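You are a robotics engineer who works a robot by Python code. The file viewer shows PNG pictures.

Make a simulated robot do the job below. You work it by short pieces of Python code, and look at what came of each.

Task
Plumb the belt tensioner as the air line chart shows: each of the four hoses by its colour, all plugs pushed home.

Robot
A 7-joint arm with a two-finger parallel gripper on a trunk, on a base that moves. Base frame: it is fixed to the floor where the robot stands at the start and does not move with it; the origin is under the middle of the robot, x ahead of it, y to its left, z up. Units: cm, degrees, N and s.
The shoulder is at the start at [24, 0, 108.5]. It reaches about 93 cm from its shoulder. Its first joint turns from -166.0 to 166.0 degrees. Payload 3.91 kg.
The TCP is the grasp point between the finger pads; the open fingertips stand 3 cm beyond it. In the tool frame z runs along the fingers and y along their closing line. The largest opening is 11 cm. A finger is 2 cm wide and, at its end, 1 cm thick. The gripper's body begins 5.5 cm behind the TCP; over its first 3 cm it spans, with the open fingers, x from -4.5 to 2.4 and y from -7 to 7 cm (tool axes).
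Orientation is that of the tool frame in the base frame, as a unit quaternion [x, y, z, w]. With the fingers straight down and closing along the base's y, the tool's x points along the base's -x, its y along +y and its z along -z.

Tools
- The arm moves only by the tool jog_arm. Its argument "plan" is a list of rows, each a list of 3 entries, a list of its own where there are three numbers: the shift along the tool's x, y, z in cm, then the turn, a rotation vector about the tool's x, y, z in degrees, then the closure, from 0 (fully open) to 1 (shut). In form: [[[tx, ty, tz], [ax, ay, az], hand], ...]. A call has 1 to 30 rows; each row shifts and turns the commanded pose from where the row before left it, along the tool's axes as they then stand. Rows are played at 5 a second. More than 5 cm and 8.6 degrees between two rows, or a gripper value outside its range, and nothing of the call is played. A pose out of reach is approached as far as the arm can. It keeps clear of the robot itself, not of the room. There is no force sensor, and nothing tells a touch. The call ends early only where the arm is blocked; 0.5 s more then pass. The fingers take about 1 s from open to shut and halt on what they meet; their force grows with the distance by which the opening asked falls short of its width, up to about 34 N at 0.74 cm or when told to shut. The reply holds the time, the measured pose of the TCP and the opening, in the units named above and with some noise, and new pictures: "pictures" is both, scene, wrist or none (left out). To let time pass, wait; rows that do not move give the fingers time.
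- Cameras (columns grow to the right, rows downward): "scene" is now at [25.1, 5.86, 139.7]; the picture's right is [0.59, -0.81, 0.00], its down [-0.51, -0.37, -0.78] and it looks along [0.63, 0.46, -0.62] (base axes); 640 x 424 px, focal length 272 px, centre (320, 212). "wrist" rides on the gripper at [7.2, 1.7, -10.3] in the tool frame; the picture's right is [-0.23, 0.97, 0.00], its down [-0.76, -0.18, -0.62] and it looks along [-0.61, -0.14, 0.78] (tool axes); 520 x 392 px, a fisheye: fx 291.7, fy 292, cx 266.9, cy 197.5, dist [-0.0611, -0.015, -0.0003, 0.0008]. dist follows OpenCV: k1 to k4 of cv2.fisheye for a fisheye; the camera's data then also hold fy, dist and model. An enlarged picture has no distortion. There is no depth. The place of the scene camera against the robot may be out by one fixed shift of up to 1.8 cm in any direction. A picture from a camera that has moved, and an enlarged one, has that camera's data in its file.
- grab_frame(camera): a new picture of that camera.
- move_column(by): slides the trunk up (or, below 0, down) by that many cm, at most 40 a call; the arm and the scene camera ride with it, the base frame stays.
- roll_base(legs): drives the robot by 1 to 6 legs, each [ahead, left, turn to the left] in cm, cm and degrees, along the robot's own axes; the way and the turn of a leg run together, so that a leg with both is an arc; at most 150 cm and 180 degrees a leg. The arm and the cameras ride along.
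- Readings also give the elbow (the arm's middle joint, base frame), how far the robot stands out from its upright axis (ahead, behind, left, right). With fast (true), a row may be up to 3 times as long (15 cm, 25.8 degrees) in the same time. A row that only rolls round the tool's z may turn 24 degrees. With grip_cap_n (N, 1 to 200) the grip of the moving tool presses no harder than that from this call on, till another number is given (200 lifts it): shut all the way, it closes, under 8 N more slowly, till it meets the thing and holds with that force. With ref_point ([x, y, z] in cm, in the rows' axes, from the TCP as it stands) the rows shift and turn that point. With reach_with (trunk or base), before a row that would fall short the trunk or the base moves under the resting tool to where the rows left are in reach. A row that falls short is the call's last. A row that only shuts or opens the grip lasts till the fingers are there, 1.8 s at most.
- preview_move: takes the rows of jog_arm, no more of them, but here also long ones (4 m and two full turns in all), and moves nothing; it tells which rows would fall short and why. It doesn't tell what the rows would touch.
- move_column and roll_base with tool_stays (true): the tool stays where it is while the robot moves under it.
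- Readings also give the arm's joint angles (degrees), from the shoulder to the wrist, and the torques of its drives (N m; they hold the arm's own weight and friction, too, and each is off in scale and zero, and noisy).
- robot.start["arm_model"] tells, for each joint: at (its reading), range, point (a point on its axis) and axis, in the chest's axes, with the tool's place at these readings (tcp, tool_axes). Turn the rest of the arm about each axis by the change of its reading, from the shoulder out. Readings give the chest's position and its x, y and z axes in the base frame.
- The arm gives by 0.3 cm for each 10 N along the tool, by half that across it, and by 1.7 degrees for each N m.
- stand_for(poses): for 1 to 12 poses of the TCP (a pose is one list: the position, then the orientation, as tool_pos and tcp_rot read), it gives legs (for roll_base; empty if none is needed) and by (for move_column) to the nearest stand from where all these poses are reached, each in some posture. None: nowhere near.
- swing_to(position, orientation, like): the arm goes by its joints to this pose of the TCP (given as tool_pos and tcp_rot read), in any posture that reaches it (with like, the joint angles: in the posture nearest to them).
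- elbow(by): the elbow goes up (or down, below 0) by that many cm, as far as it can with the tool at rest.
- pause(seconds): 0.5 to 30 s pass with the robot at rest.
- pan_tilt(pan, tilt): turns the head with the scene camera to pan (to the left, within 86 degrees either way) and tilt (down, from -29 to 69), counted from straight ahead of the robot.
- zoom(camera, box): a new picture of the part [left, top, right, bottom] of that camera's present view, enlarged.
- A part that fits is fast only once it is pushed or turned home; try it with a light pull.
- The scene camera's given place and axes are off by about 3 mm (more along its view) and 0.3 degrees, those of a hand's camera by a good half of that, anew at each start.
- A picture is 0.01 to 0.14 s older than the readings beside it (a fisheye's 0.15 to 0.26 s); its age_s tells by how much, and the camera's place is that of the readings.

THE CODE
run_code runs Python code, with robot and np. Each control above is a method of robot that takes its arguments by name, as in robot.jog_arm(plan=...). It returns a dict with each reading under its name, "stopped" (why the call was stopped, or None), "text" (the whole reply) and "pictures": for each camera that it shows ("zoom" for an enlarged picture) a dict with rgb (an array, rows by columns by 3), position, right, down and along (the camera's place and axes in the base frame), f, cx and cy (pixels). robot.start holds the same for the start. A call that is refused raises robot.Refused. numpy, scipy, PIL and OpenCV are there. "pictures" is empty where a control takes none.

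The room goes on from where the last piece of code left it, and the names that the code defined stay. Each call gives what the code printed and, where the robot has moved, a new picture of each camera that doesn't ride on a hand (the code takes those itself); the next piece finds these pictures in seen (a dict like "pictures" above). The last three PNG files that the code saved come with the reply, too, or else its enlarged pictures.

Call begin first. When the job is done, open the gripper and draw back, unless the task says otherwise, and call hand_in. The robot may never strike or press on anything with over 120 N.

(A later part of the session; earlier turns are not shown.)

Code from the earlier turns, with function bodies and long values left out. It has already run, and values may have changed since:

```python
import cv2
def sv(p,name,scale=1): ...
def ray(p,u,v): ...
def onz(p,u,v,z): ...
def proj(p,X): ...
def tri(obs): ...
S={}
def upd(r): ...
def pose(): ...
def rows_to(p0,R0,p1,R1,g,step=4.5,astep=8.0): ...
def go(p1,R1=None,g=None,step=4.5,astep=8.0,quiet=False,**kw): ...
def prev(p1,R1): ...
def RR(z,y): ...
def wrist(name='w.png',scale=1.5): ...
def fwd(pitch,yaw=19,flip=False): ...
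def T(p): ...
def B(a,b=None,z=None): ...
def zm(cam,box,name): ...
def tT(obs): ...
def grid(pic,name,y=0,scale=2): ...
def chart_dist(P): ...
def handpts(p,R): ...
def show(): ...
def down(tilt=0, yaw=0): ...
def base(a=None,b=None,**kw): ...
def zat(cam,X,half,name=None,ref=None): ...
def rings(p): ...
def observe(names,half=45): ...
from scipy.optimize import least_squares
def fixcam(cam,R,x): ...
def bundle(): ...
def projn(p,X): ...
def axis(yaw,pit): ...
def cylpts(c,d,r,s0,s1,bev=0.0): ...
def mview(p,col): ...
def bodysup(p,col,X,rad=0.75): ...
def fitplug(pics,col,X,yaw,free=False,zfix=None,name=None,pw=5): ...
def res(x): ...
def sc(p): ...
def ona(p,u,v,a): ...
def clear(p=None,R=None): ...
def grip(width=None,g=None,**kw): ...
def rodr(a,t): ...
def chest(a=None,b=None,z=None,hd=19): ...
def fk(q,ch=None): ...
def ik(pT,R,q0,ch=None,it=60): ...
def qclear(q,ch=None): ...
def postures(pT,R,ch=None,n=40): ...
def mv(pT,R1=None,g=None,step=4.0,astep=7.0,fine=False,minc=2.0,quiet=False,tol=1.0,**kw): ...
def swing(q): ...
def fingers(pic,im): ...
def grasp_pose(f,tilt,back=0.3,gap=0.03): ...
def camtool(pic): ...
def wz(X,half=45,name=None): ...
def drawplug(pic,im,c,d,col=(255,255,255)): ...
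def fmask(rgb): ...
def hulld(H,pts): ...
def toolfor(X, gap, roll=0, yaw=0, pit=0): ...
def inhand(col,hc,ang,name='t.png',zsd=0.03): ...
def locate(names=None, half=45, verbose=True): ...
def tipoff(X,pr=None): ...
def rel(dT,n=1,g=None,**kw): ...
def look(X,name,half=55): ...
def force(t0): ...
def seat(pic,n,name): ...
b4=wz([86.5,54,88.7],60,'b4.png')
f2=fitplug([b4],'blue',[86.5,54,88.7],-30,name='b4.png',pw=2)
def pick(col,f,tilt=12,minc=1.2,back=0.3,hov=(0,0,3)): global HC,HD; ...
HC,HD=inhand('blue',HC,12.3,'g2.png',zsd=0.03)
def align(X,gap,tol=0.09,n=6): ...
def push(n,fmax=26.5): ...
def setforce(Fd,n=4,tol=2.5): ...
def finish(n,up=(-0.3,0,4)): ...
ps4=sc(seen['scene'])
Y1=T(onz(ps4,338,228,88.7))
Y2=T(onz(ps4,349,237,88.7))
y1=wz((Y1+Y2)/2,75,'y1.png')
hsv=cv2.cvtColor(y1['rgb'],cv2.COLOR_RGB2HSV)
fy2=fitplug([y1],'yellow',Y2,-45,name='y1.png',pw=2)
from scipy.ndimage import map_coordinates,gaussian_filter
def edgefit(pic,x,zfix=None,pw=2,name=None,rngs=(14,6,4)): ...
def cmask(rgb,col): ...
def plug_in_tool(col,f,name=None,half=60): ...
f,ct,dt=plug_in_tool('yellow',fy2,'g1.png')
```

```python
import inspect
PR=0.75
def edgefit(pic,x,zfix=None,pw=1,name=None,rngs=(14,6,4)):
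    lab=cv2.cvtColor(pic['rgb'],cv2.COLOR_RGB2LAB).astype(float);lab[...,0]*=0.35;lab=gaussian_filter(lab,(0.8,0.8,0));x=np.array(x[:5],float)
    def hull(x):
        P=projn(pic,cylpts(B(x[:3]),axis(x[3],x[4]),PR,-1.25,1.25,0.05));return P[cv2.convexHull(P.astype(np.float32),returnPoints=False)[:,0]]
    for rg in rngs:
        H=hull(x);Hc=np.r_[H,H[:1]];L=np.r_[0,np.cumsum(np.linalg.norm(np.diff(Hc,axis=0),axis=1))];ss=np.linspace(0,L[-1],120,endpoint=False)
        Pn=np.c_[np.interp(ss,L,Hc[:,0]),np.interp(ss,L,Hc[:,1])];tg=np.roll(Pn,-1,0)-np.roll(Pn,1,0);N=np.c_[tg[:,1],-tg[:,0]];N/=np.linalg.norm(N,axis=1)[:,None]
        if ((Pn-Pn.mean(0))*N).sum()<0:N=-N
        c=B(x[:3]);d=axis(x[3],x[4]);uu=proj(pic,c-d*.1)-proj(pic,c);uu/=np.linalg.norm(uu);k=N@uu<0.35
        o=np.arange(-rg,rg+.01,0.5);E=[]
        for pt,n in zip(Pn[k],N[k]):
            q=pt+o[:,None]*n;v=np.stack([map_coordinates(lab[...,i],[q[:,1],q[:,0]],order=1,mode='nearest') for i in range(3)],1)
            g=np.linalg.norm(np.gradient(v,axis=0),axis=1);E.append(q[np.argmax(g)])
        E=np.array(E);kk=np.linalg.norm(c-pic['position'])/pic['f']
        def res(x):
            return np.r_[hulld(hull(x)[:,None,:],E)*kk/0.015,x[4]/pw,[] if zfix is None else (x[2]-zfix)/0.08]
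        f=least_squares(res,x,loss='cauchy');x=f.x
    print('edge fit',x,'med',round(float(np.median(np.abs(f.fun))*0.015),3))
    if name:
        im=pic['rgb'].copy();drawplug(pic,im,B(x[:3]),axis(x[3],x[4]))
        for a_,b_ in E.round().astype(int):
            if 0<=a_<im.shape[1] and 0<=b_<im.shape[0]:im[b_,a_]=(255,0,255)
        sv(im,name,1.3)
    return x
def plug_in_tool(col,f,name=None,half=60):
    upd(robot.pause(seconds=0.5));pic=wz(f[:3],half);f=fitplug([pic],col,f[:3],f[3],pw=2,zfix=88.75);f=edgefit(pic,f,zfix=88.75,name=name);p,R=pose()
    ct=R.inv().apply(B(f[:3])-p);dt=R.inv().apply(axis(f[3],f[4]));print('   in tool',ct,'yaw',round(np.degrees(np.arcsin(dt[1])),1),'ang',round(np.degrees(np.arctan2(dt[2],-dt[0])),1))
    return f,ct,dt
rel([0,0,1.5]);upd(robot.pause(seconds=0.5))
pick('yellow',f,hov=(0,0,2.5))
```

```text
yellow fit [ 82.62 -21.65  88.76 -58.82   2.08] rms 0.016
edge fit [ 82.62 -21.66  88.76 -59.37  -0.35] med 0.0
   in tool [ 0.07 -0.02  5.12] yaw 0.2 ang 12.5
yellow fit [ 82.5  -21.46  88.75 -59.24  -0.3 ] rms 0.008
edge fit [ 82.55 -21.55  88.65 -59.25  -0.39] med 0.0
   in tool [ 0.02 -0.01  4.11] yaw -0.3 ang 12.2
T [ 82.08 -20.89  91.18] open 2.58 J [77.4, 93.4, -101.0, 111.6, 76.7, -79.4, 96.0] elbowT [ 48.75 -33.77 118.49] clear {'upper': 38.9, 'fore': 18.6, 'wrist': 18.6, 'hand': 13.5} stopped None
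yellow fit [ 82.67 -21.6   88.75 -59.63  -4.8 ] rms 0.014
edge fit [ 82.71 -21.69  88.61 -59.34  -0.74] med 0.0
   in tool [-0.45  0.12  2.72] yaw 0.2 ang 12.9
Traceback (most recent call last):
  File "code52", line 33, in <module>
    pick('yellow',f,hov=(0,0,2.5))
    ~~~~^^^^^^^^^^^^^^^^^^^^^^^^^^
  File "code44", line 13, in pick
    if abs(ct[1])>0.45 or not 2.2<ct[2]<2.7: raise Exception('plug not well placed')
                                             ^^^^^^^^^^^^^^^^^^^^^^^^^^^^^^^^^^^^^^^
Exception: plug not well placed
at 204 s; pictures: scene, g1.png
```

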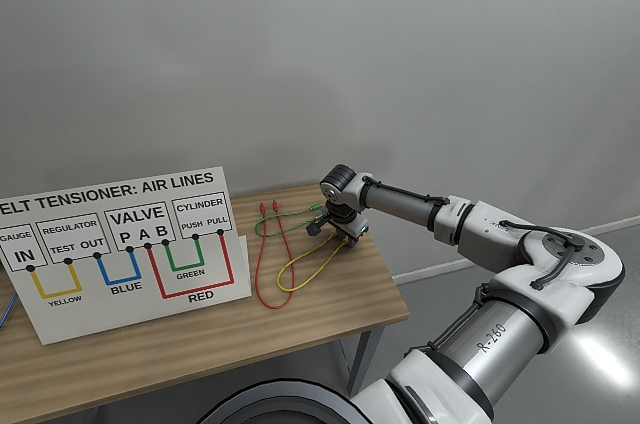

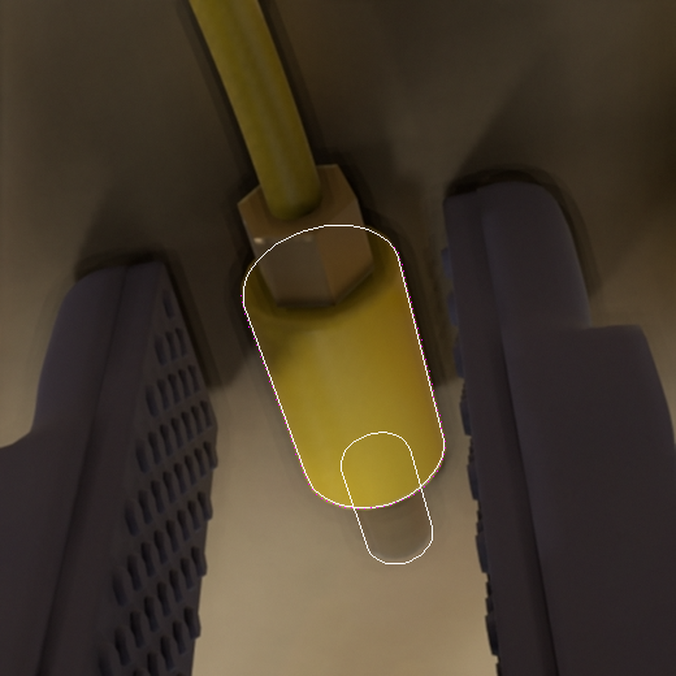

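```python
def pick(col,f,tilt=12,minc=1.2,back=0.3,hov=(0,0,3)):
    global HC,HD
    gp,gR,e=grasp_pose(f,tilt,back)
    mv(gp+hov,gR,minc=minc,step=3,quiet=True)
    f,ct,dt=plug_in_tool(col,f)
    gp,gR,e=grasp_pose(f,tilt,back)
    mv(gp+[0,0,1.5],gR,minc=minc,step=1.5,quiet=True)
    f,ct,dt=plug_in_tool(col,f)
    gp,gR,e=grasp_pose(np.r_[f[:2],88.72,f[3:]],tilt,back)
    mv(gp,gR,minc=minc,step=1.0)
    f,ct,dt=plug_in_tool(col,f,'g1.png')
    if abs(ct[1])>0.45 or not 2.2<ct[2]<2.85: raise Exception('plug not well placed')
    close_on(col,ct,tilt,hov)
def close_on(col,ct,tilt,hov):
    global HC,HD,ANG
    ANG=tilt+0.3;grip(g=1.0)
    rel(list(hov),2);upd(robot.pause(seconds=0.5))
    HC,HD=inhand(col,np.array([ct[0],0,(ct[2]+2.6)/2]),ANG,'g2.png',zsd=0.03);print('open',S['opening'])
close_on('yellow',np.array([-0.45,0.12,2.72]),12,(0,0,3))
```

```text
opening 1.35
in hand [-0.44 -0.28  2.76] 277
open 1.35
at 207 s; pictures: scene, g2.png
```

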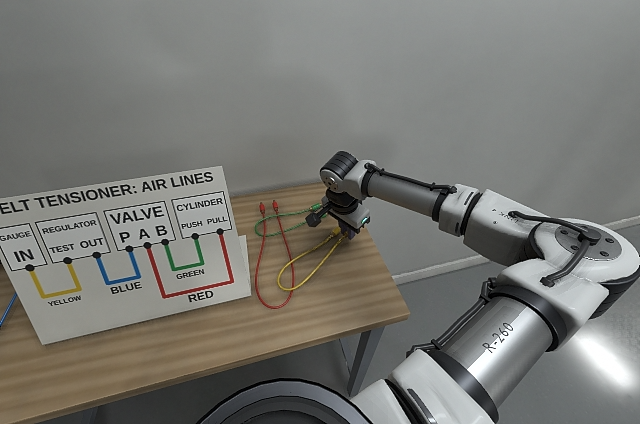

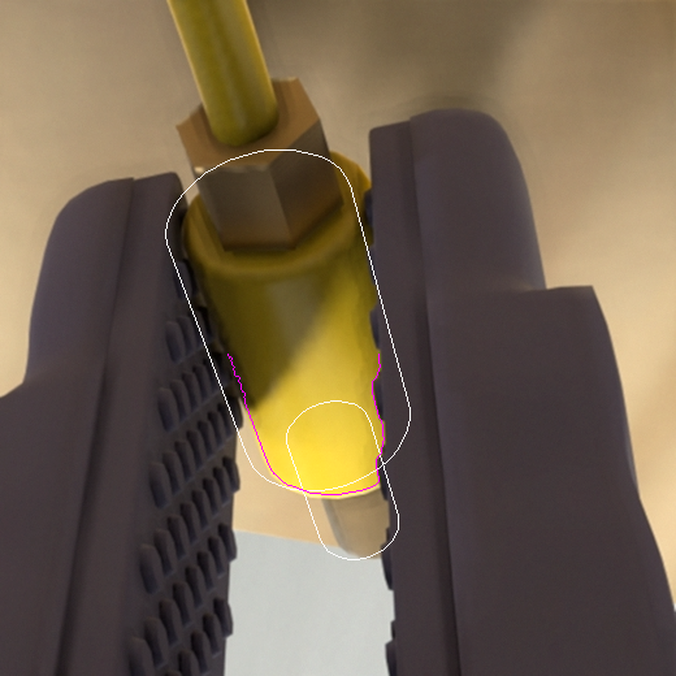

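```python
def inhand(col,hc,ang,name='t.png',zsd=0.02):
    p,R=pose();pic=wz(T(p+R.apply([-0.6,0,2.6])),50)
    t=np.radians(ang);hd=np.array([-np.cos(t),0,np.sin(t)]);d0=R.apply(hd)
    def hull(x):
        P=projn(pic,cylpts(p+R.apply(x),d0,PR,-1.25,1.25,0.08));return P[cv2.convexHull(P.astype(np.float32),returnPoints=False)[:,0]]
    lab=cv2.cvtColor(pic['rgb'],cv2.COLOR_RGB2LAB).astype(float);lab[...,0]*=0.2;lab=gaussian_filter(lab,(1,1,0))
    def samples(x):
        H=hull(x);Hc=np.r_[H,H[:1]];L=np.r_[0,np.cumsum(np.linalg.norm(np.diff(Hc,axis=0),axis=1))];ss=np.linspace(0,L[-1],240,endpoint=False)
        Pn=np.c_[np.interp(ss,L,Hc[:,0]),np.interp(ss,L,Hc[:,1])];tg=np.roll(Pn,-1,0)-np.roll(Pn,1,0);N=np.c_[tg[:,1],-tg[:,0]];N/=np.linalg.norm(N,axis=1)[:,None]
        if ((Pn-Pn.mean(0))*N).sum()<0:N=-N
        k=(Pn[:,1]>Pn[:,1].max()-60)&(N[:,0]<0.2);return Pn[k],N[k]
    m=gaussian_filter(cmask(pic['rgb'],col).astype(float),1.5);best=None
    Pn,N=samples(np.array([hc[0],0,hc[2]]));u0=proj(pic,p+R.apply([hc[0],0,hc[2]]))
    for dx in np.arange(-0.5,0.51,0.04):
        for dy in np.arange(-0.3,0.31,0.03):
            x=np.array([hc[0]+dx,dy,hc[2]]);Q=Pn+proj(pic,p+R.apply(x))-u0
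            sc_=(map_coordinates(m,(Q-4*N).T[::-1],order=1)-map_coordinates(m,(Q+4*N).T[::-1],order=1)).mean()
            if best is None or sc_>best[0]:best=(sc_,x)
    x=best[1]
    for rg in (7,4):
        Pn,N=samples(x);o=np.arange(-rg,rg+.01,0.5);E=[]
        for pt,n in zip(Pn,N):
            q=pt+o[:,None]*n;v=np.stack([map_coordinates(lab[...,i],[q[:,1],q[:,0]],order=1,mode='nearest') for i in range(3)],1)
            E.append(q[np.argmax(np.linalg.norm(np.gradient(v,axis=0),axis=1))])
        E=np.array(E)
        x2=least_squares(lambda y:hulld(hull(np.r_[y,hc[2]])[:,None,:],E),x[:2],loss='cauchy').x;x=np.r_[x2,hc[2]]
    im=np.clip(pic['rgb']*1.2,0,255).astype(np.uint8);drawplug(pic,im,p+R.apply(x),d0)
    for a_,b_ in E.round().astype(int):im[b_,a_]=(255,0,255)
    if name:sv(im,name,1.3)
    print('in hand',x,'score',round(best[0],2));return x,hd
HC,HD=inhand('yellow',np.array([-0.4,0,2.66]),12.3,'g2.png')
for pp,RR_ in (([72,-14,110],down(25,-40)),([68,-10,130],down(45,-20)),([66,-8,148],down(60,0))):
    print(prev(B(pp),RR_))
```

```text
in hand [-0.48 -0.11  2.66] score 0.98
every row is in reach
every row is in reach
every row is in reach
at 207 s; pictures: scene, g2.png
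```

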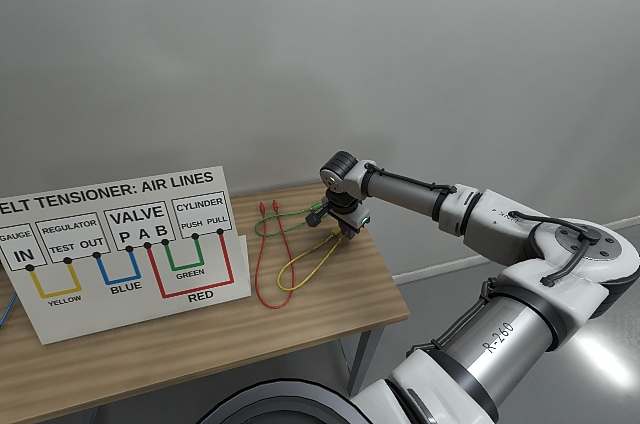

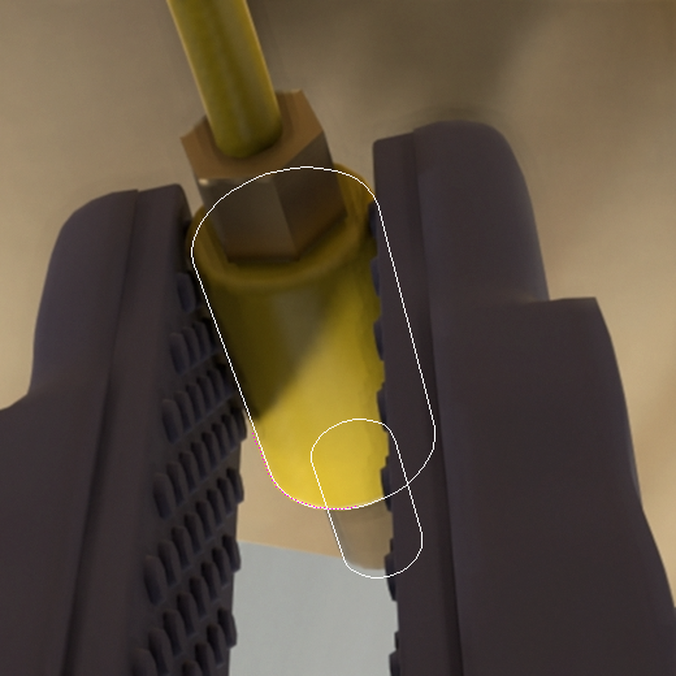

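```python
def scene(name,pan=None,tilt=None):
    r=robot.pan_tilt(pan=pan,tilt=tilt) if pan is not None else robot.grab_frame(camera='scene')
    sv(r['pictures']['scene'],name);return sc(r['pictures']['scene'])
mv([75,-15,110],down(25,-40),step=3);scene('s1.png')
mv([72,-13,128],down(45,-20),step=3);scene('s2.png')
mv([67,-10,148],down(60,0),step=3)
upd(robot.pause(seconds=1.5))
scene('s3.png',-15,35);print(S['opening'])
```

```text
T [ 74.89 -15.22 110.17] open 1.35 J [89.9, 108.4, -75.2, 134.3, 88.3, -85.6, 87.5] elbowT [ 40.76 -33.42 129.33] clear {'upper': 39.4, 'fore': 23.9, 'wrist': 19.7, 'hand': 15.9} stopped None
T [ 72.04 -12.77 128.08] open 1.35 J [96.2, 107.2, -43.6, 134.7, 94.0, -90.3, 66.5] elbowT [ 35.98 -33.37 129.9 ] clear {'upper': 39.3, 'fore': 38.1, 'wrist': 29.7, 'hand': 24.9} stopped None
T [ 67.1  -10.1  148.08] open 1.35 J [93.2, 110.3, -19.3, 115.8, 105.0, -91.6, 43.5] elbowT [ 37.09 -32.1  132.57] clear {'upper': 39.4, 'fore': 55.1, 'wrist': 46.3, 'hand': 39.0} stopped None
1.35
at 216 s; pictures: scene, s1.png, s2.png, s3.png
```

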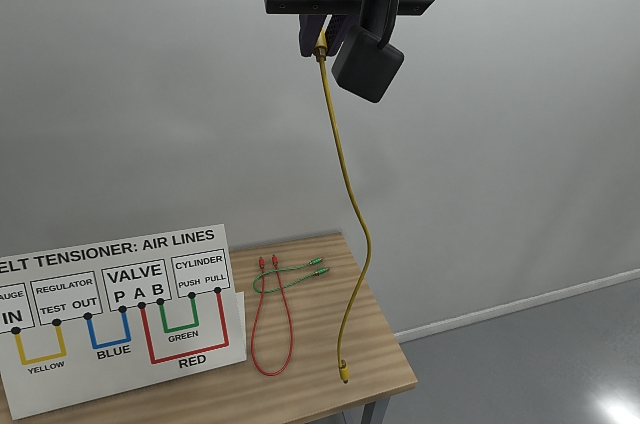

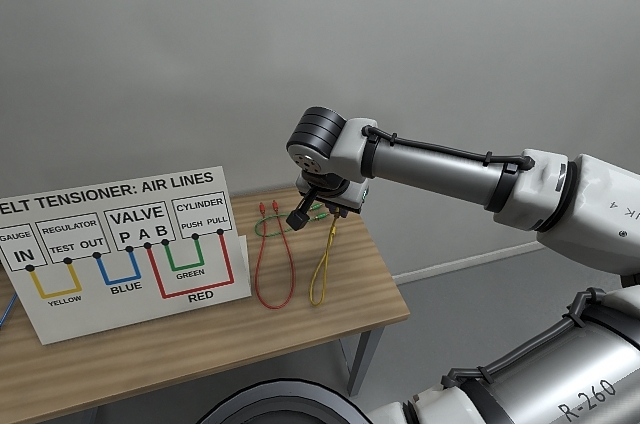

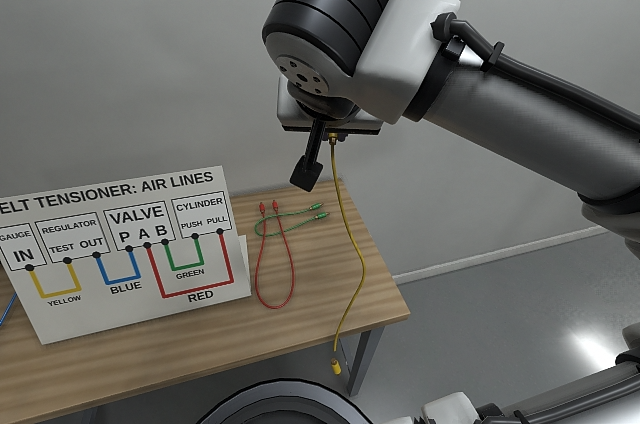

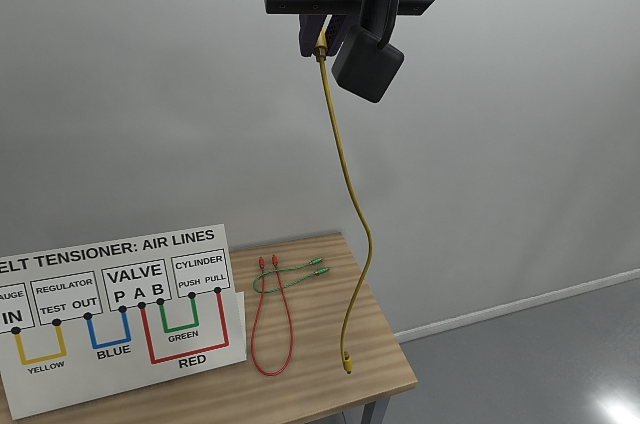

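```python
upd(robot.pause(seconds=4))
def hang(col,box=None):
    p=sc(robot.grab_frame(camera='scene')['pictures']['scene']);m=cmask(p['rgb'],col)
    if box is not None:
        mm=np.zeros_like(m);mm[box[1]:box[3],box[0]:box[2]]=1;m=m*mm
    ys,xs=np.nonzero(m);i=np.argmax(ys);u,v=xs[i],ys[i]-4
    z=sc(robot.zoom(camera='scene',box=[float(u-54),float(min(v-36,352)),float(u+54),float(min(v-36,352)+72)])['pictures']['zoom']);sv(z,'hz.png')
    mo=cv2.morphologyEx(cmask(z['rgb'],col),cv2.MORPH_CLOSE,np.ones((5,5),np.uint8));dt=cv2.distanceTransform(mo,cv2.DIST_L2,5);j=np.unravel_index(np.argmax(dt),dt.shape)
    o,d=ray(z,j[1],j[0]);D=PR*z['f']/dt.max()/(d@z['along']);print('by size',T(o+d*D),dt.max())
    for zz in(95,100,105,110,115):print(T(onz(z,j[1],j[0],zz)))
hang('yellow',(280,200,450,424))
```

```text
by size [60.67 -9.55 99.98] 25.984499
[ 62.83 -10.32  95.  ]
[ 60.67  -9.55 100.  ]
[ 58.51  -8.77 105.  ]
[ 56.35  -8.   110.  ]
[ 54.19  -7.23 115.  ]
at 223 s; pictures: scene, hz.png
```

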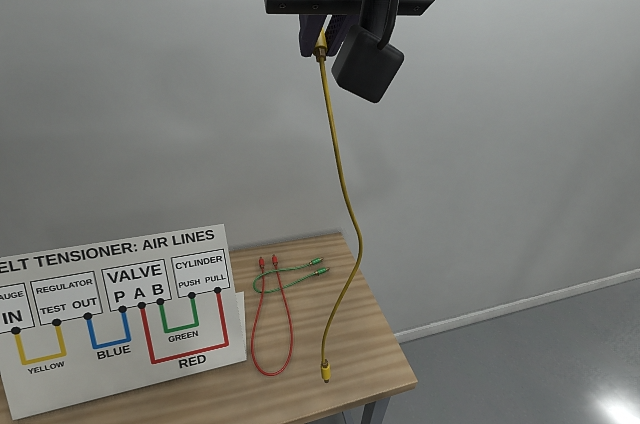

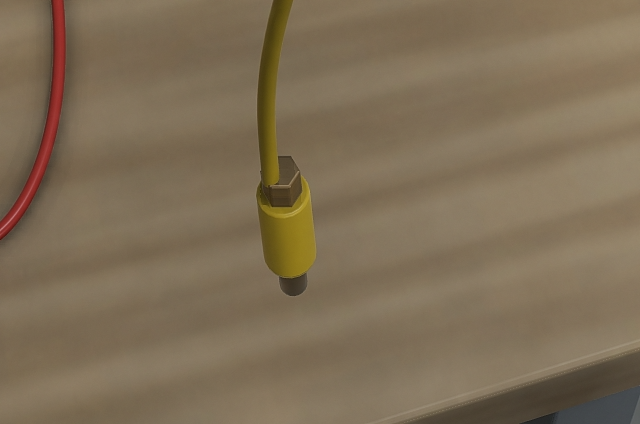

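```python
base(14,84)
upd(robot.pause(seconds=3))
scene('s1.png',-10,35)
mv([82,72,146],down(60,0),step=1.5)
upd(robot.pause(seconds=6))
scene('s2.png');print(S['opening'])
```

```text
base [13.29 83.6   0.  ] 19.1
T [ 67.07  73.66 148.08] open 1.35 J [93.2, 110.3, -19.4, 115.8, 105.0, -91.7, 43.5] elbowT [ 36.69  51.75 132.7 ] clear {'upper': 46.8, 'fore': 49.1, 'wrist': 50.6, 'hand': 44.2} stopped None
T [ 82.06  72.1  146.28] open 1.35 J [80.4, 111.9, -38.7, 105.5, 91.0, -81.9, 39.0] elbowT [ 45.01  52.53 133.12] clear {'upper': 40.7, 'fore': 41.7, 'wrist': 42.0, 'hand': 37.9} stopped None
1.35
at 246 s; pictures: scene, s1.png, s2.png
```

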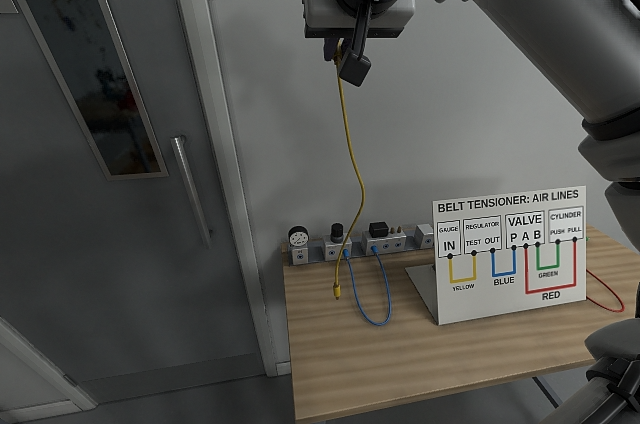

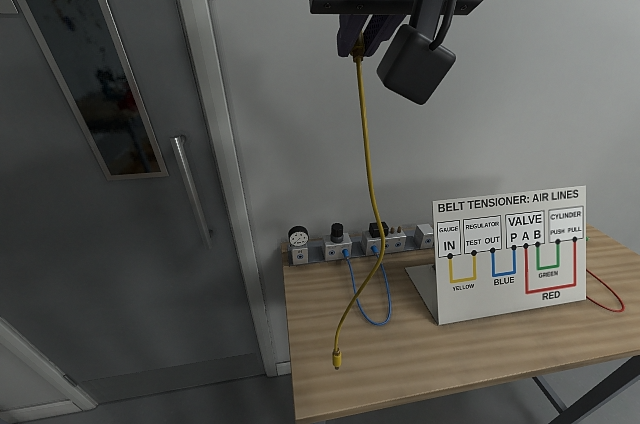

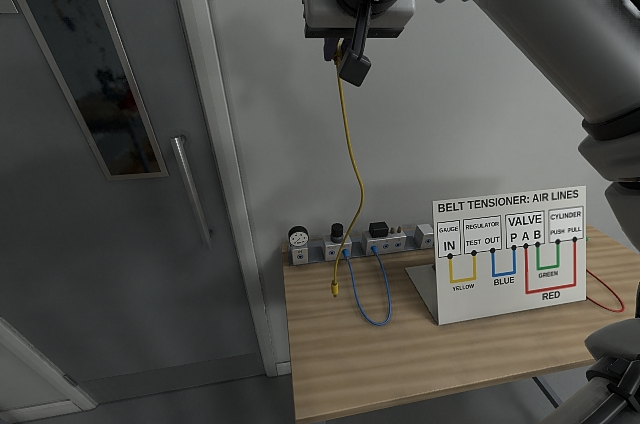

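```python
mv([88,72.5,141],down(60,0),step=1.2);upd(robot.pause(seconds=2))
mv([87,72.5,135],down(58,0),step=1.2);scene('s1.png')
mv([80,73,128],down(52,0),step=1.5);upd(robot.pause(seconds=0.5));scene('s2.png')
```

```text
T [ 88.01  72.48 140.79] open 1.35 J [75.4, 108.4, -47.7, 106.6, 82.9, -76.8, 40.8] elbowT [ 48.42  52.36 130.58] clear {'upper': 36.4, 'fore': 36.6, 'wrist': 36.4, 'hand': 32.9} stopped None
T [ 87.05  72.48 135.13] open 1.35 J [78.6, 104.2, -50.9, 114.5, 81.2, -75.0, 43.9] elbowT [ 46.56  50.81 128.13] clear {'upper': 36.7, 'fore': 35.3, 'wrist': 32.6, 'hand': 28.8} stopped None
T [ 79.91  73.05 127.9 ] open 1.35 J [86.7, 98.9, -49.9, 129.2, 84.9, -79.0, 48.4] elbowT [ 42.26  48.98 124.31] clear {'upper': 38.5, 'fore': 36.7, 'wrist': 31.3, 'hand': 27.5} stopped None
at 258 s; pictures: scene, s1.png, s2.png
```

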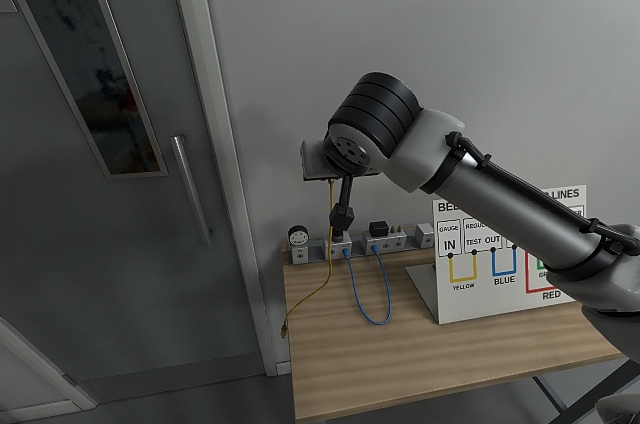

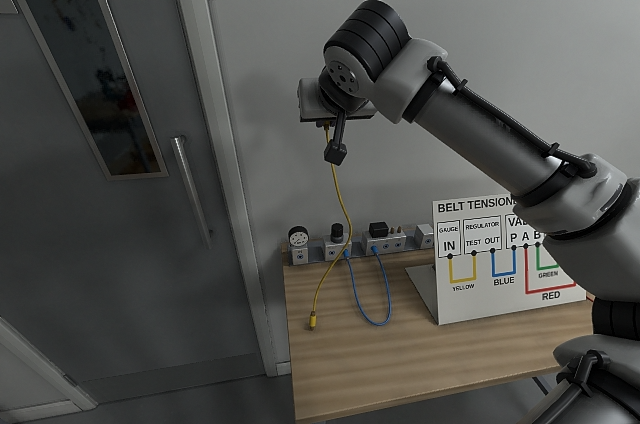

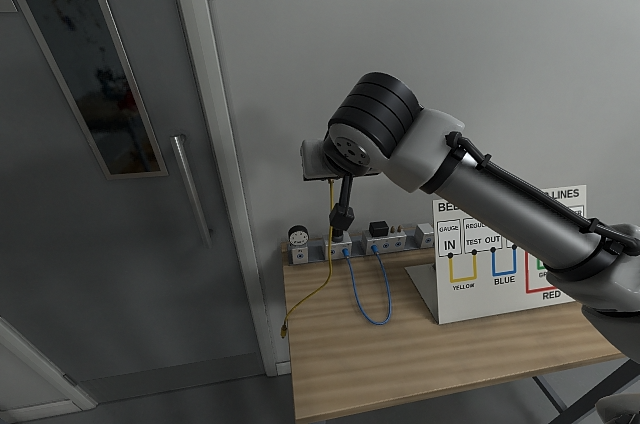

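```python
mv([84,72,141],down(58,0),step=1.5);upd(robot.pause(seconds=2));scene('s1.png')
mv([94,68,141],down(58,-15),step=1.2);upd(robot.pause(seconds=3));p1_=scene('s2.png')
w=wrist()
```

```text
T [ 83.93  71.91 140.96] open 1.35 J [80.0, 108.1, -43.7, 110.4, 87.2, -79.8, 40.7] elbowT [ 45.59  51.4  130.76] clear {'upper': 38.9, 'fore': 39.0, 'wrist': 37.4, 'hand': 33.6} stopped None
T [ 94.1   67.98 141.09] open 1.35 J [66.2, 110.4, -53.4, 93.7, 71.5, -84.1, 45.6] elbowT [ 53.61  55.03 131.5 ] clear {'upper': 32.8, 'fore': 33.3, 'wrist': 34.6, 'hand': 31.4} stopped None
at 269 s; pictures: scene, s1.png, s2.png, w.png
```

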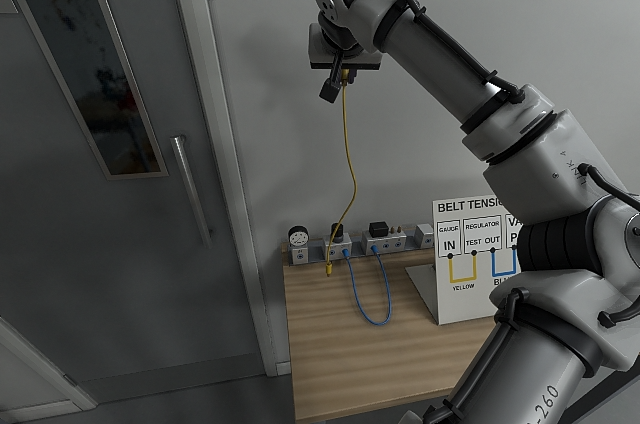

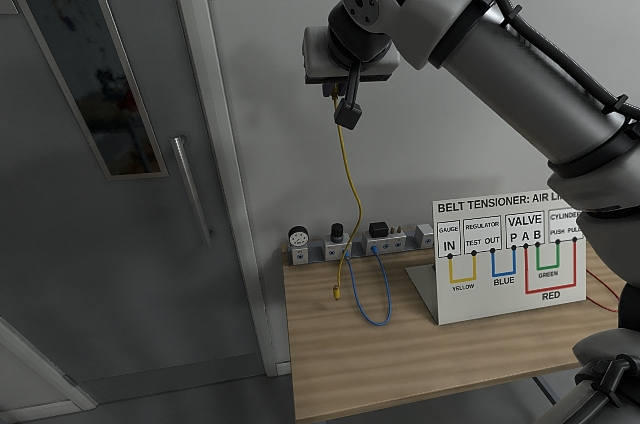

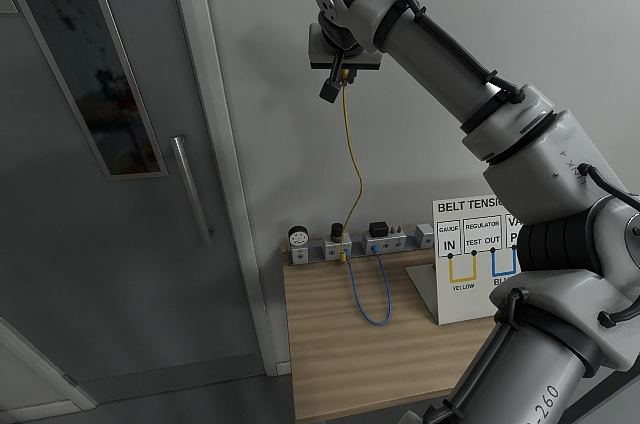

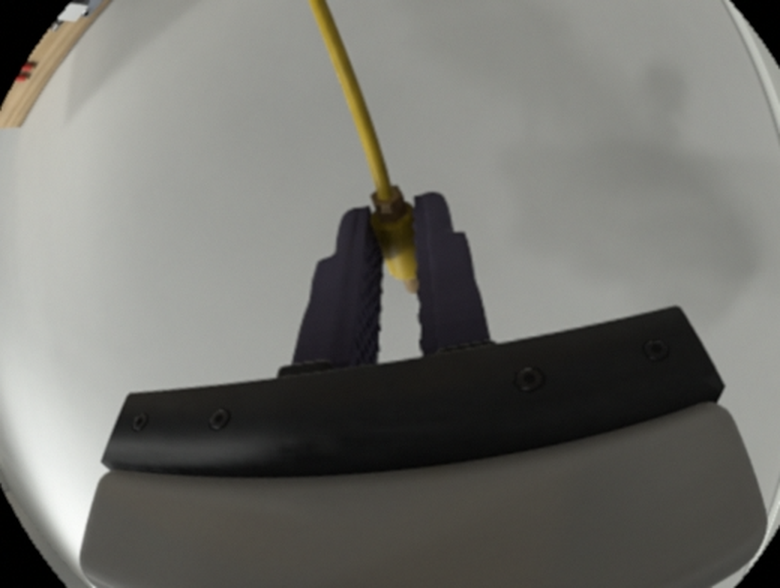

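```python
base(-2,84,tool_stays=True)
upd(robot.pause(seconds=5))
mv([93,67.5,138.5],down(58,-15),step=1.2,quiet=True)
mv([84,66,135],down(56,-15),step=1.5);scene('s1.png')
mv([73,65,129],down(52,-15),step=1.5);scene('s2.png')
```

```text
base [-1.62 84.51  0.  ] 18.8
T [ 94.15  68.08 141.13] open 1.35 J [42.9, 112.3, -64.1, 57.7, 65.3, -73.9, 31.8] elbowT [ 48.23  64.44 132.09] clear {'upper': 40.3, 'fore': 38.2, 'wrist': 34.7, 'hand': 31.5} stopped None
T [ 83.95  66.07 135.25] open 1.35 J [62.8, 105.5, -59.6, 89.6, 66.5, -79.2, 43.0] elbowT [ 40.48  55.58 128.23] clear {'upper': 42.6, 'fore': 38.6, 'wrist': 31.0, 'hand': 25.1} stopped None
T [ 73.    64.91 129.01] open 1.35 J [78.1, 97.8, -55.8, 113.0, 70.7, -85.0, 48.9] elbowT [ 32.24  50.57 123.53] clear {'upper': 46.9, 'fore': 41.5, 'wrist': 31.7, 'hand': 24.0} stopped None
at 286 s; pictures: scene, s1.png, s2.png
```

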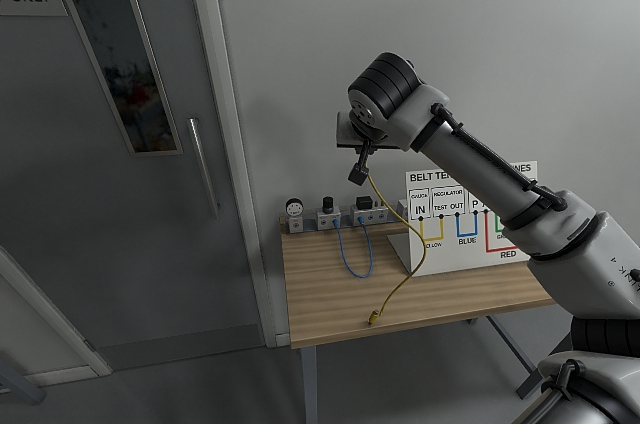

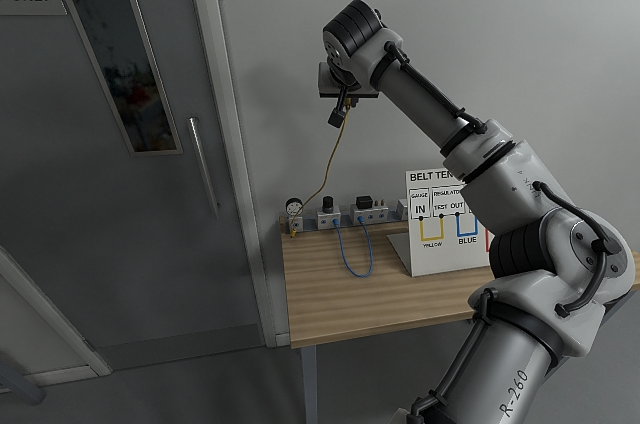

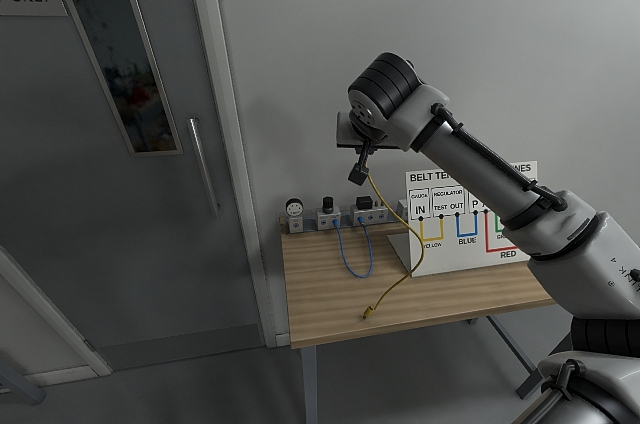

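```python
ims=[]
for i in range(4):
    upd(robot.pause(seconds=1.0));p=robot.zoom(camera='scene',box=[270,150,480,360])['pictures']['zoom'];ims.append(p['rgb'])
sv(np.vstack([np.hstack(ims[:2]),np.hstack(ims[2:])]),'t.png')
pz_=sc(p);print({k:v for k,v in p.items() if k!='rgb'},p['rgb'].shape)
```

```text
{'position': array([ -3.01,  86.32, 148.84]), 'right': array([ 0.15, -0.99,  0.  ]), 'down': array([-0.57, -0.09, -0.82]), 'along': array([ 0.81,  0.13, -0.57]), 'f': 548.1, 'cx': 209.0, 'cy': 125.2, 'age_s': 0.047} (424, 640, 3)
at 291 s; pictures: scene, t.png
```

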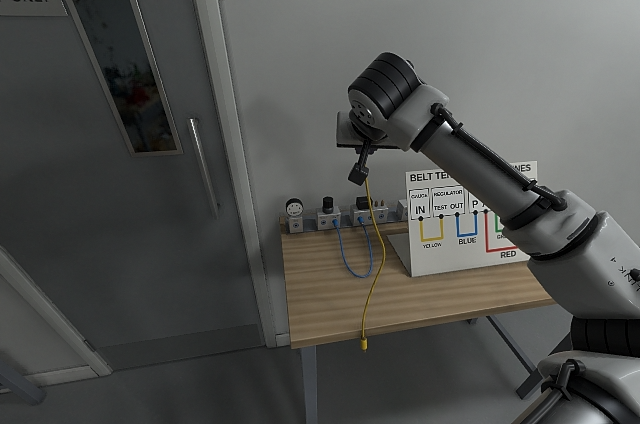

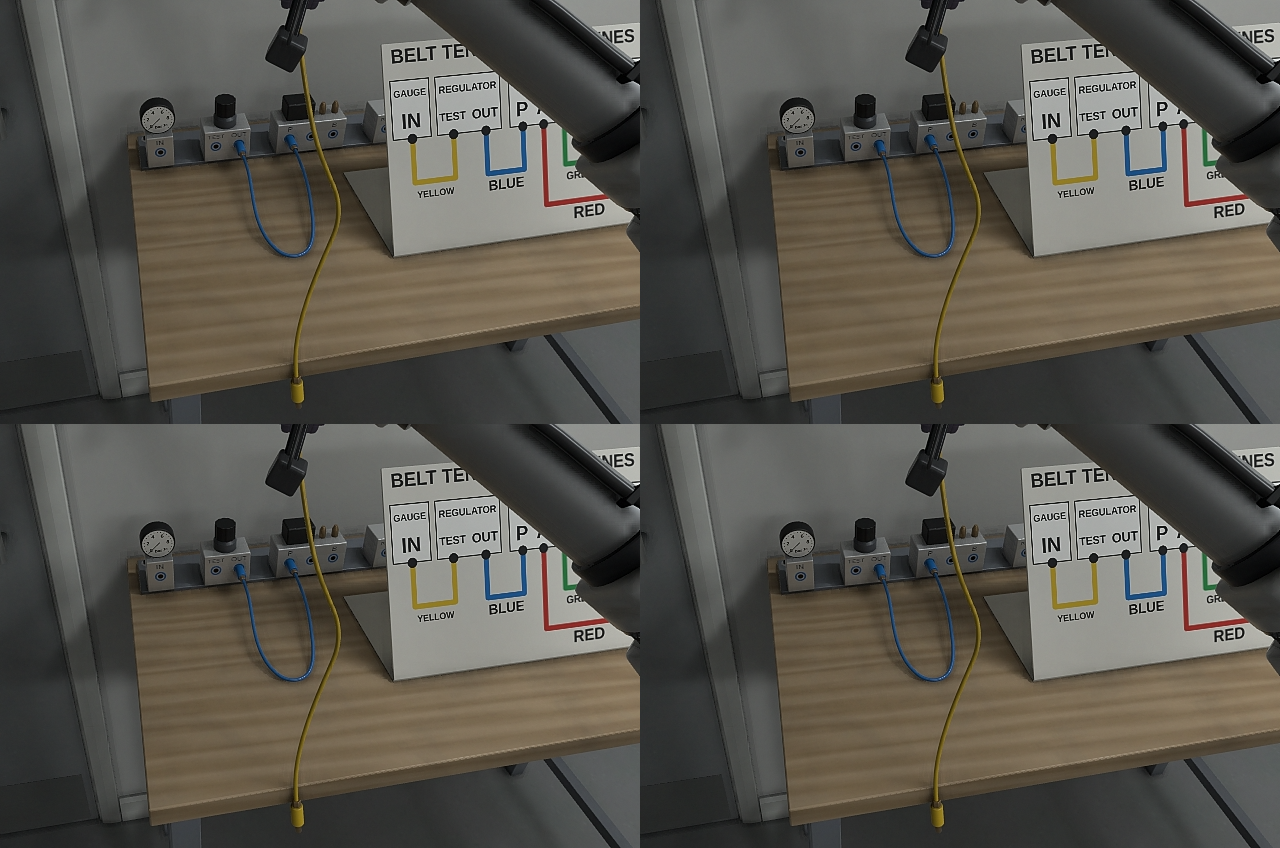

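```python
mv([70,64,142],down(58,-15),step=1.5)
mv([86,63,141],down(58,-20),step=0.8)
upd(robot.pause(seconds=12));scene('s1.png')
mv([86,63,134],down(52,-20),step=1.0,quiet=True);upd(robot.pause(seconds=1));scene('s2.png')
mv([85,63,126],down(44,-22),step=1.0);upd(robot.pause(seconds=1));scene('s3.png')
```

```text
T [ 70.01  64.08 141.7 ] open 1.35 J [78.9, 106.6, -44.5, 104.0, 76.9, -87.7, 43.4] elbowT [ 31.1   51.83 129.66] clear {'upper': 51.0, 'fore': 49.6, 'wrist': 41.1, 'hand': 33.1} stopped None
T [ 86.13  62.99 140.97] open 1.35 J [58.4, 111.3, -59.8, 75.8, 66.6, -79.1, 39.4] elbowT [ 41.77  58.06 131.62] clear {'upper': 43.6, 'fore': 40.2, 'wrist': 33.4, 'hand': 27.7} stopped None
T [ 85.19  63.25 126.02] open 1.35 J [61.2, 101.6, -66.4, 86.4, 67.6, -84.0, 46.5] elbowT [ 41.61  55.26 125.8 ] clear {'upper': 40.4, 'fore': 32.3, 'wrist': 23.2, 'hand': 16.9} stopped None
at 318 s; pictures: scene, s1.png, s2.png, s3.png
```

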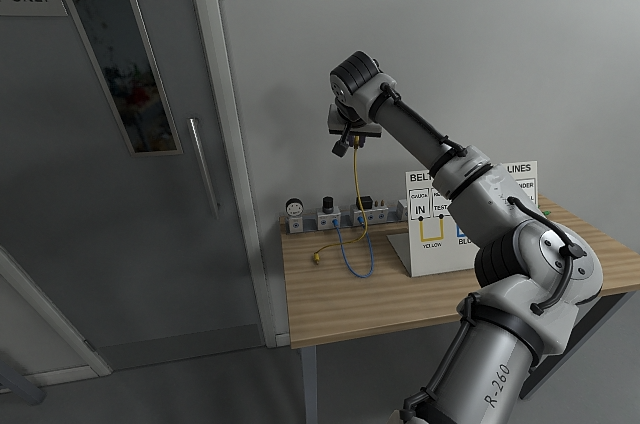

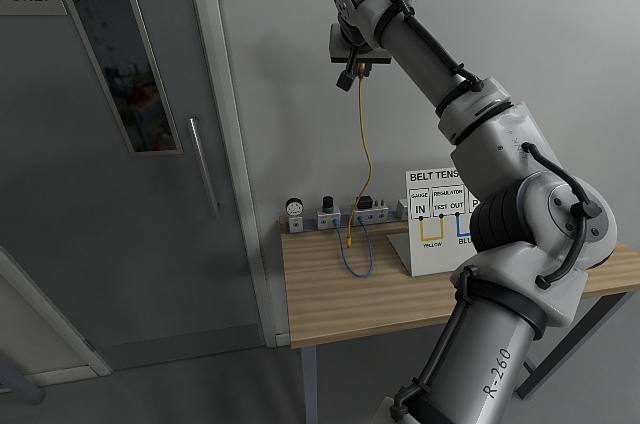

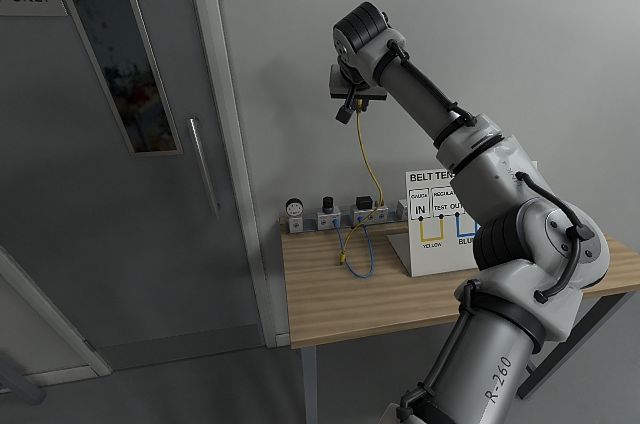

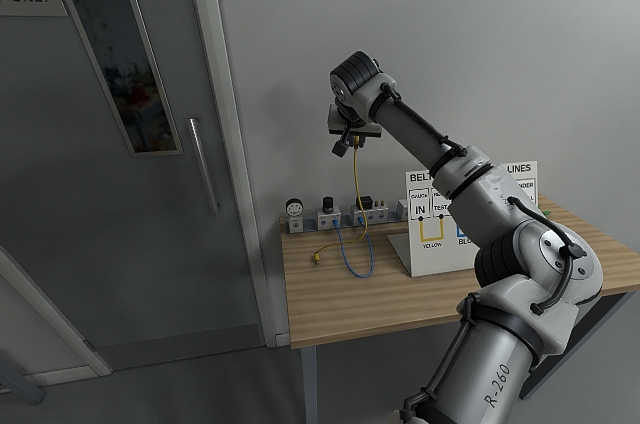

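```python
def szoom(name,box=(270,170,470,330)):
    p=robot.zoom(camera='scene',box=list(box))['pictures']['zoom'];sv(p,name);return sc(p)
mv([76,61,121],down(38,-25),step=1.0);upd(robot.pause(seconds=0.5));szoom('s1.png')
mv([68,61,114],down(32,-30),step=1.0);upd(robot.pause(seconds=0.5));szoom('s2.png')
```

```text
T [ 75.99  60.78 121.24] open 1.35 J [74.2, 96.9, -65.2, 103.2, 71.6, -89.6, 51.3] elbowT [ 34.76  51.16 122.63] clear {'upper': 44.3, 'fore': 33.1, 'wrist': 23.2, 'hand': 15.8} stopped None
T [ 67.94  61.12 113.87] open 1.35 J [83.7, 92.0, -67.9, 118.1, 73.4, -94.0, 61.1] elbowT [ 29.49  48.95 119.02] clear {'upper': 47.0, 'fore': 34.2, 'wrist': 25.5, 'hand': 18.6} stopped None
at 325 s; pictures: scene, s1.png, s2.png
```

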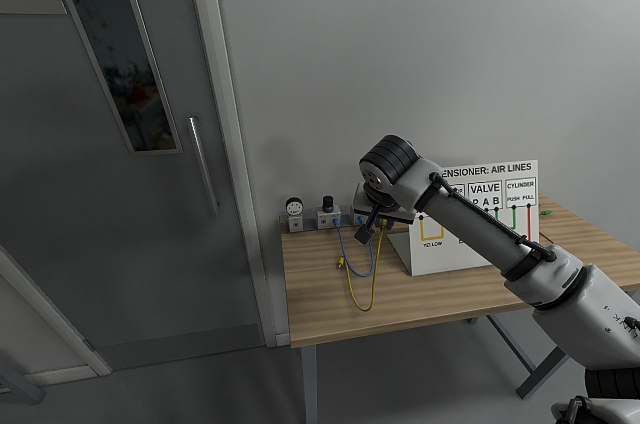

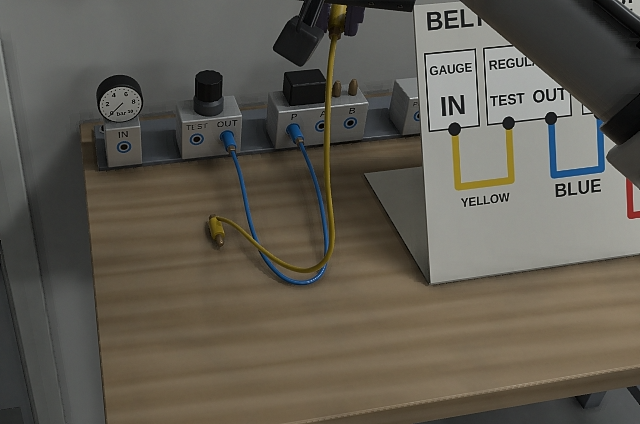

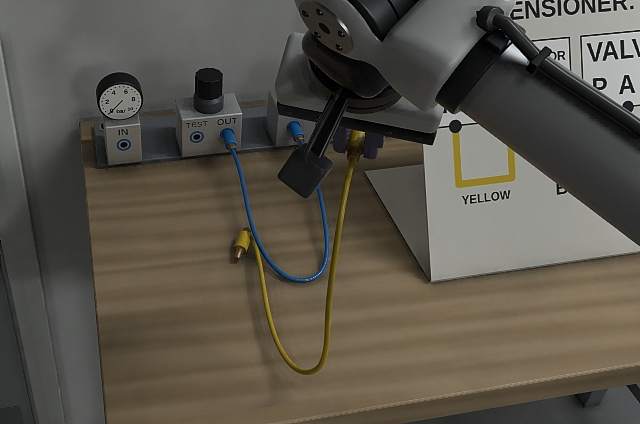

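```python
mv([76,63,106],down(24,-25),step=1.0);upd(robot.pause(seconds=0.5));szoom('s1.png')
w=wrist()
```

```text
T [ 75.95  63.03 105.91] open 1.35 J [71.9, 88.0, -77.2, 103.4, 71.3, -89.0, 54.7] elbowT [ 36.4   51.21 116.68] clear {'upper': 40.0, 'fore': 24.6, 'wrist': 17.6, 'hand': 13.6} stopped None
at 328 s; pictures: scene, s1.png, w.png
```

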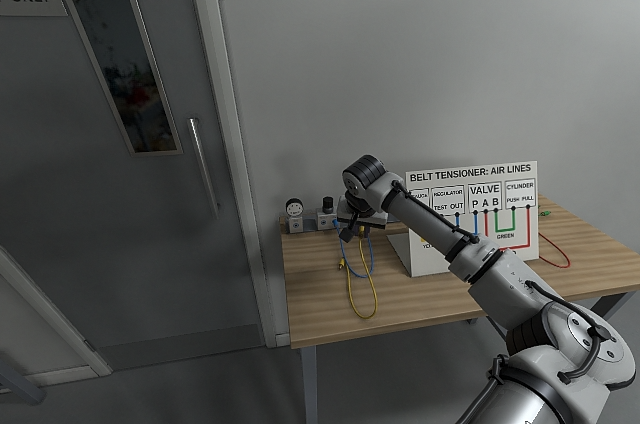

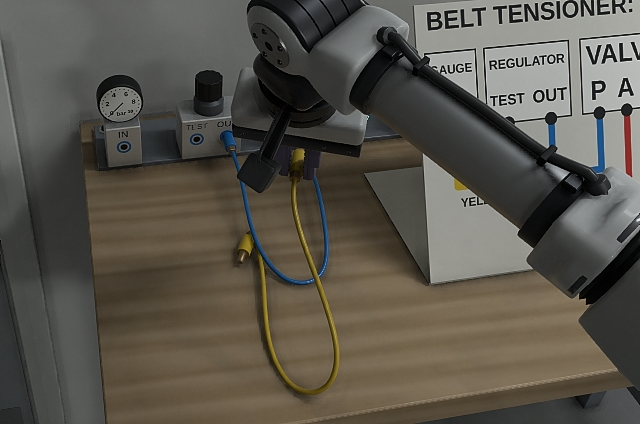

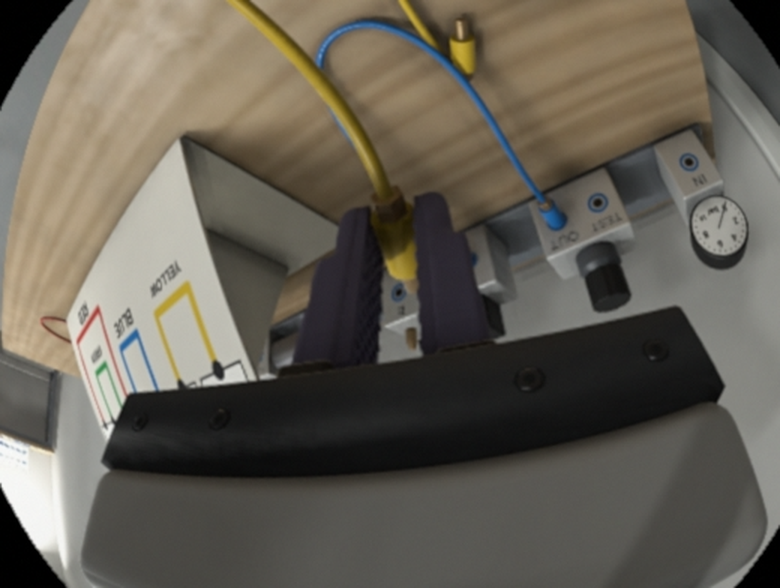

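```python
za_=zm('wrist',[260,0,350,90],'a.png');zb_=zm('scene',[318,245,378,285],'b.png')
```

```text
at 328 s; pictures: a.png, b.png
```

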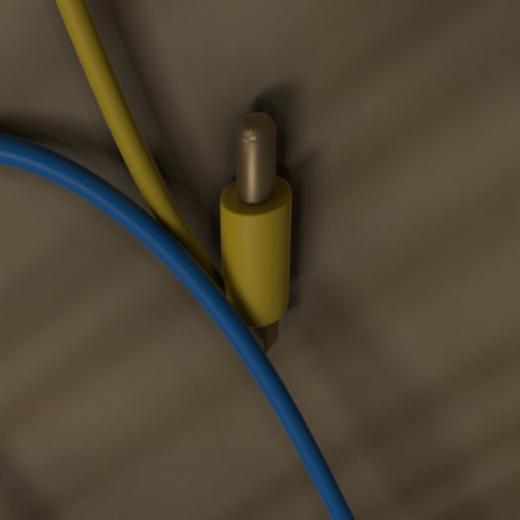

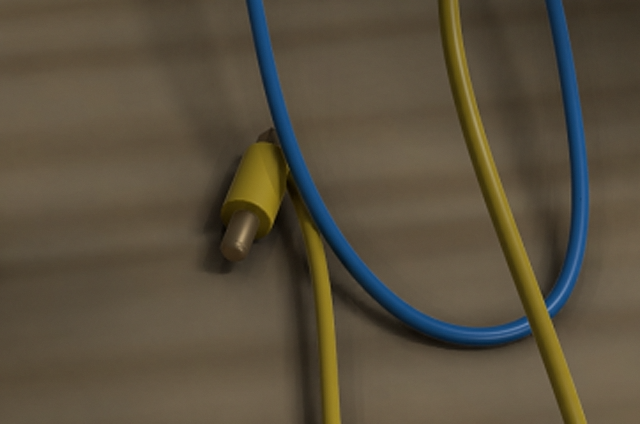

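```python
mv([76,72,101],down(18,-15),step=1.2);upd(robot.pause(seconds=0.5));szoom('s1.png')
mv([88,71,97],down(13,-5),step=1.2);upd(robot.pause(seconds=0.5));szoom('s2.png')
w=wrist()
```

```text
T [ 76.    72.04 101.17] open 1.35 J [64.6, 84.9, -80.8, 105.7, 72.8, -90.1, 54.0] elbowT [ 40.45  53.38 114.22] clear {'upper': 35.5, 'fore': 27.5, 'wrist': 23.2, 'hand': 18.4} stopped None
T [88.08 70.84 96.76] open 1.35 J [47.0, 84.1, -81.9, 71.0, 75.6, -84.3, 28.0] elbowT [ 49.24  60.84 113.68] clear {'upper': 29.8, 'fore': 19.5, 'wrist': 19.2, 'hand': 16.8} stopped None
at 334 s; pictures: scene, s1.png, s2.png, w.png
```

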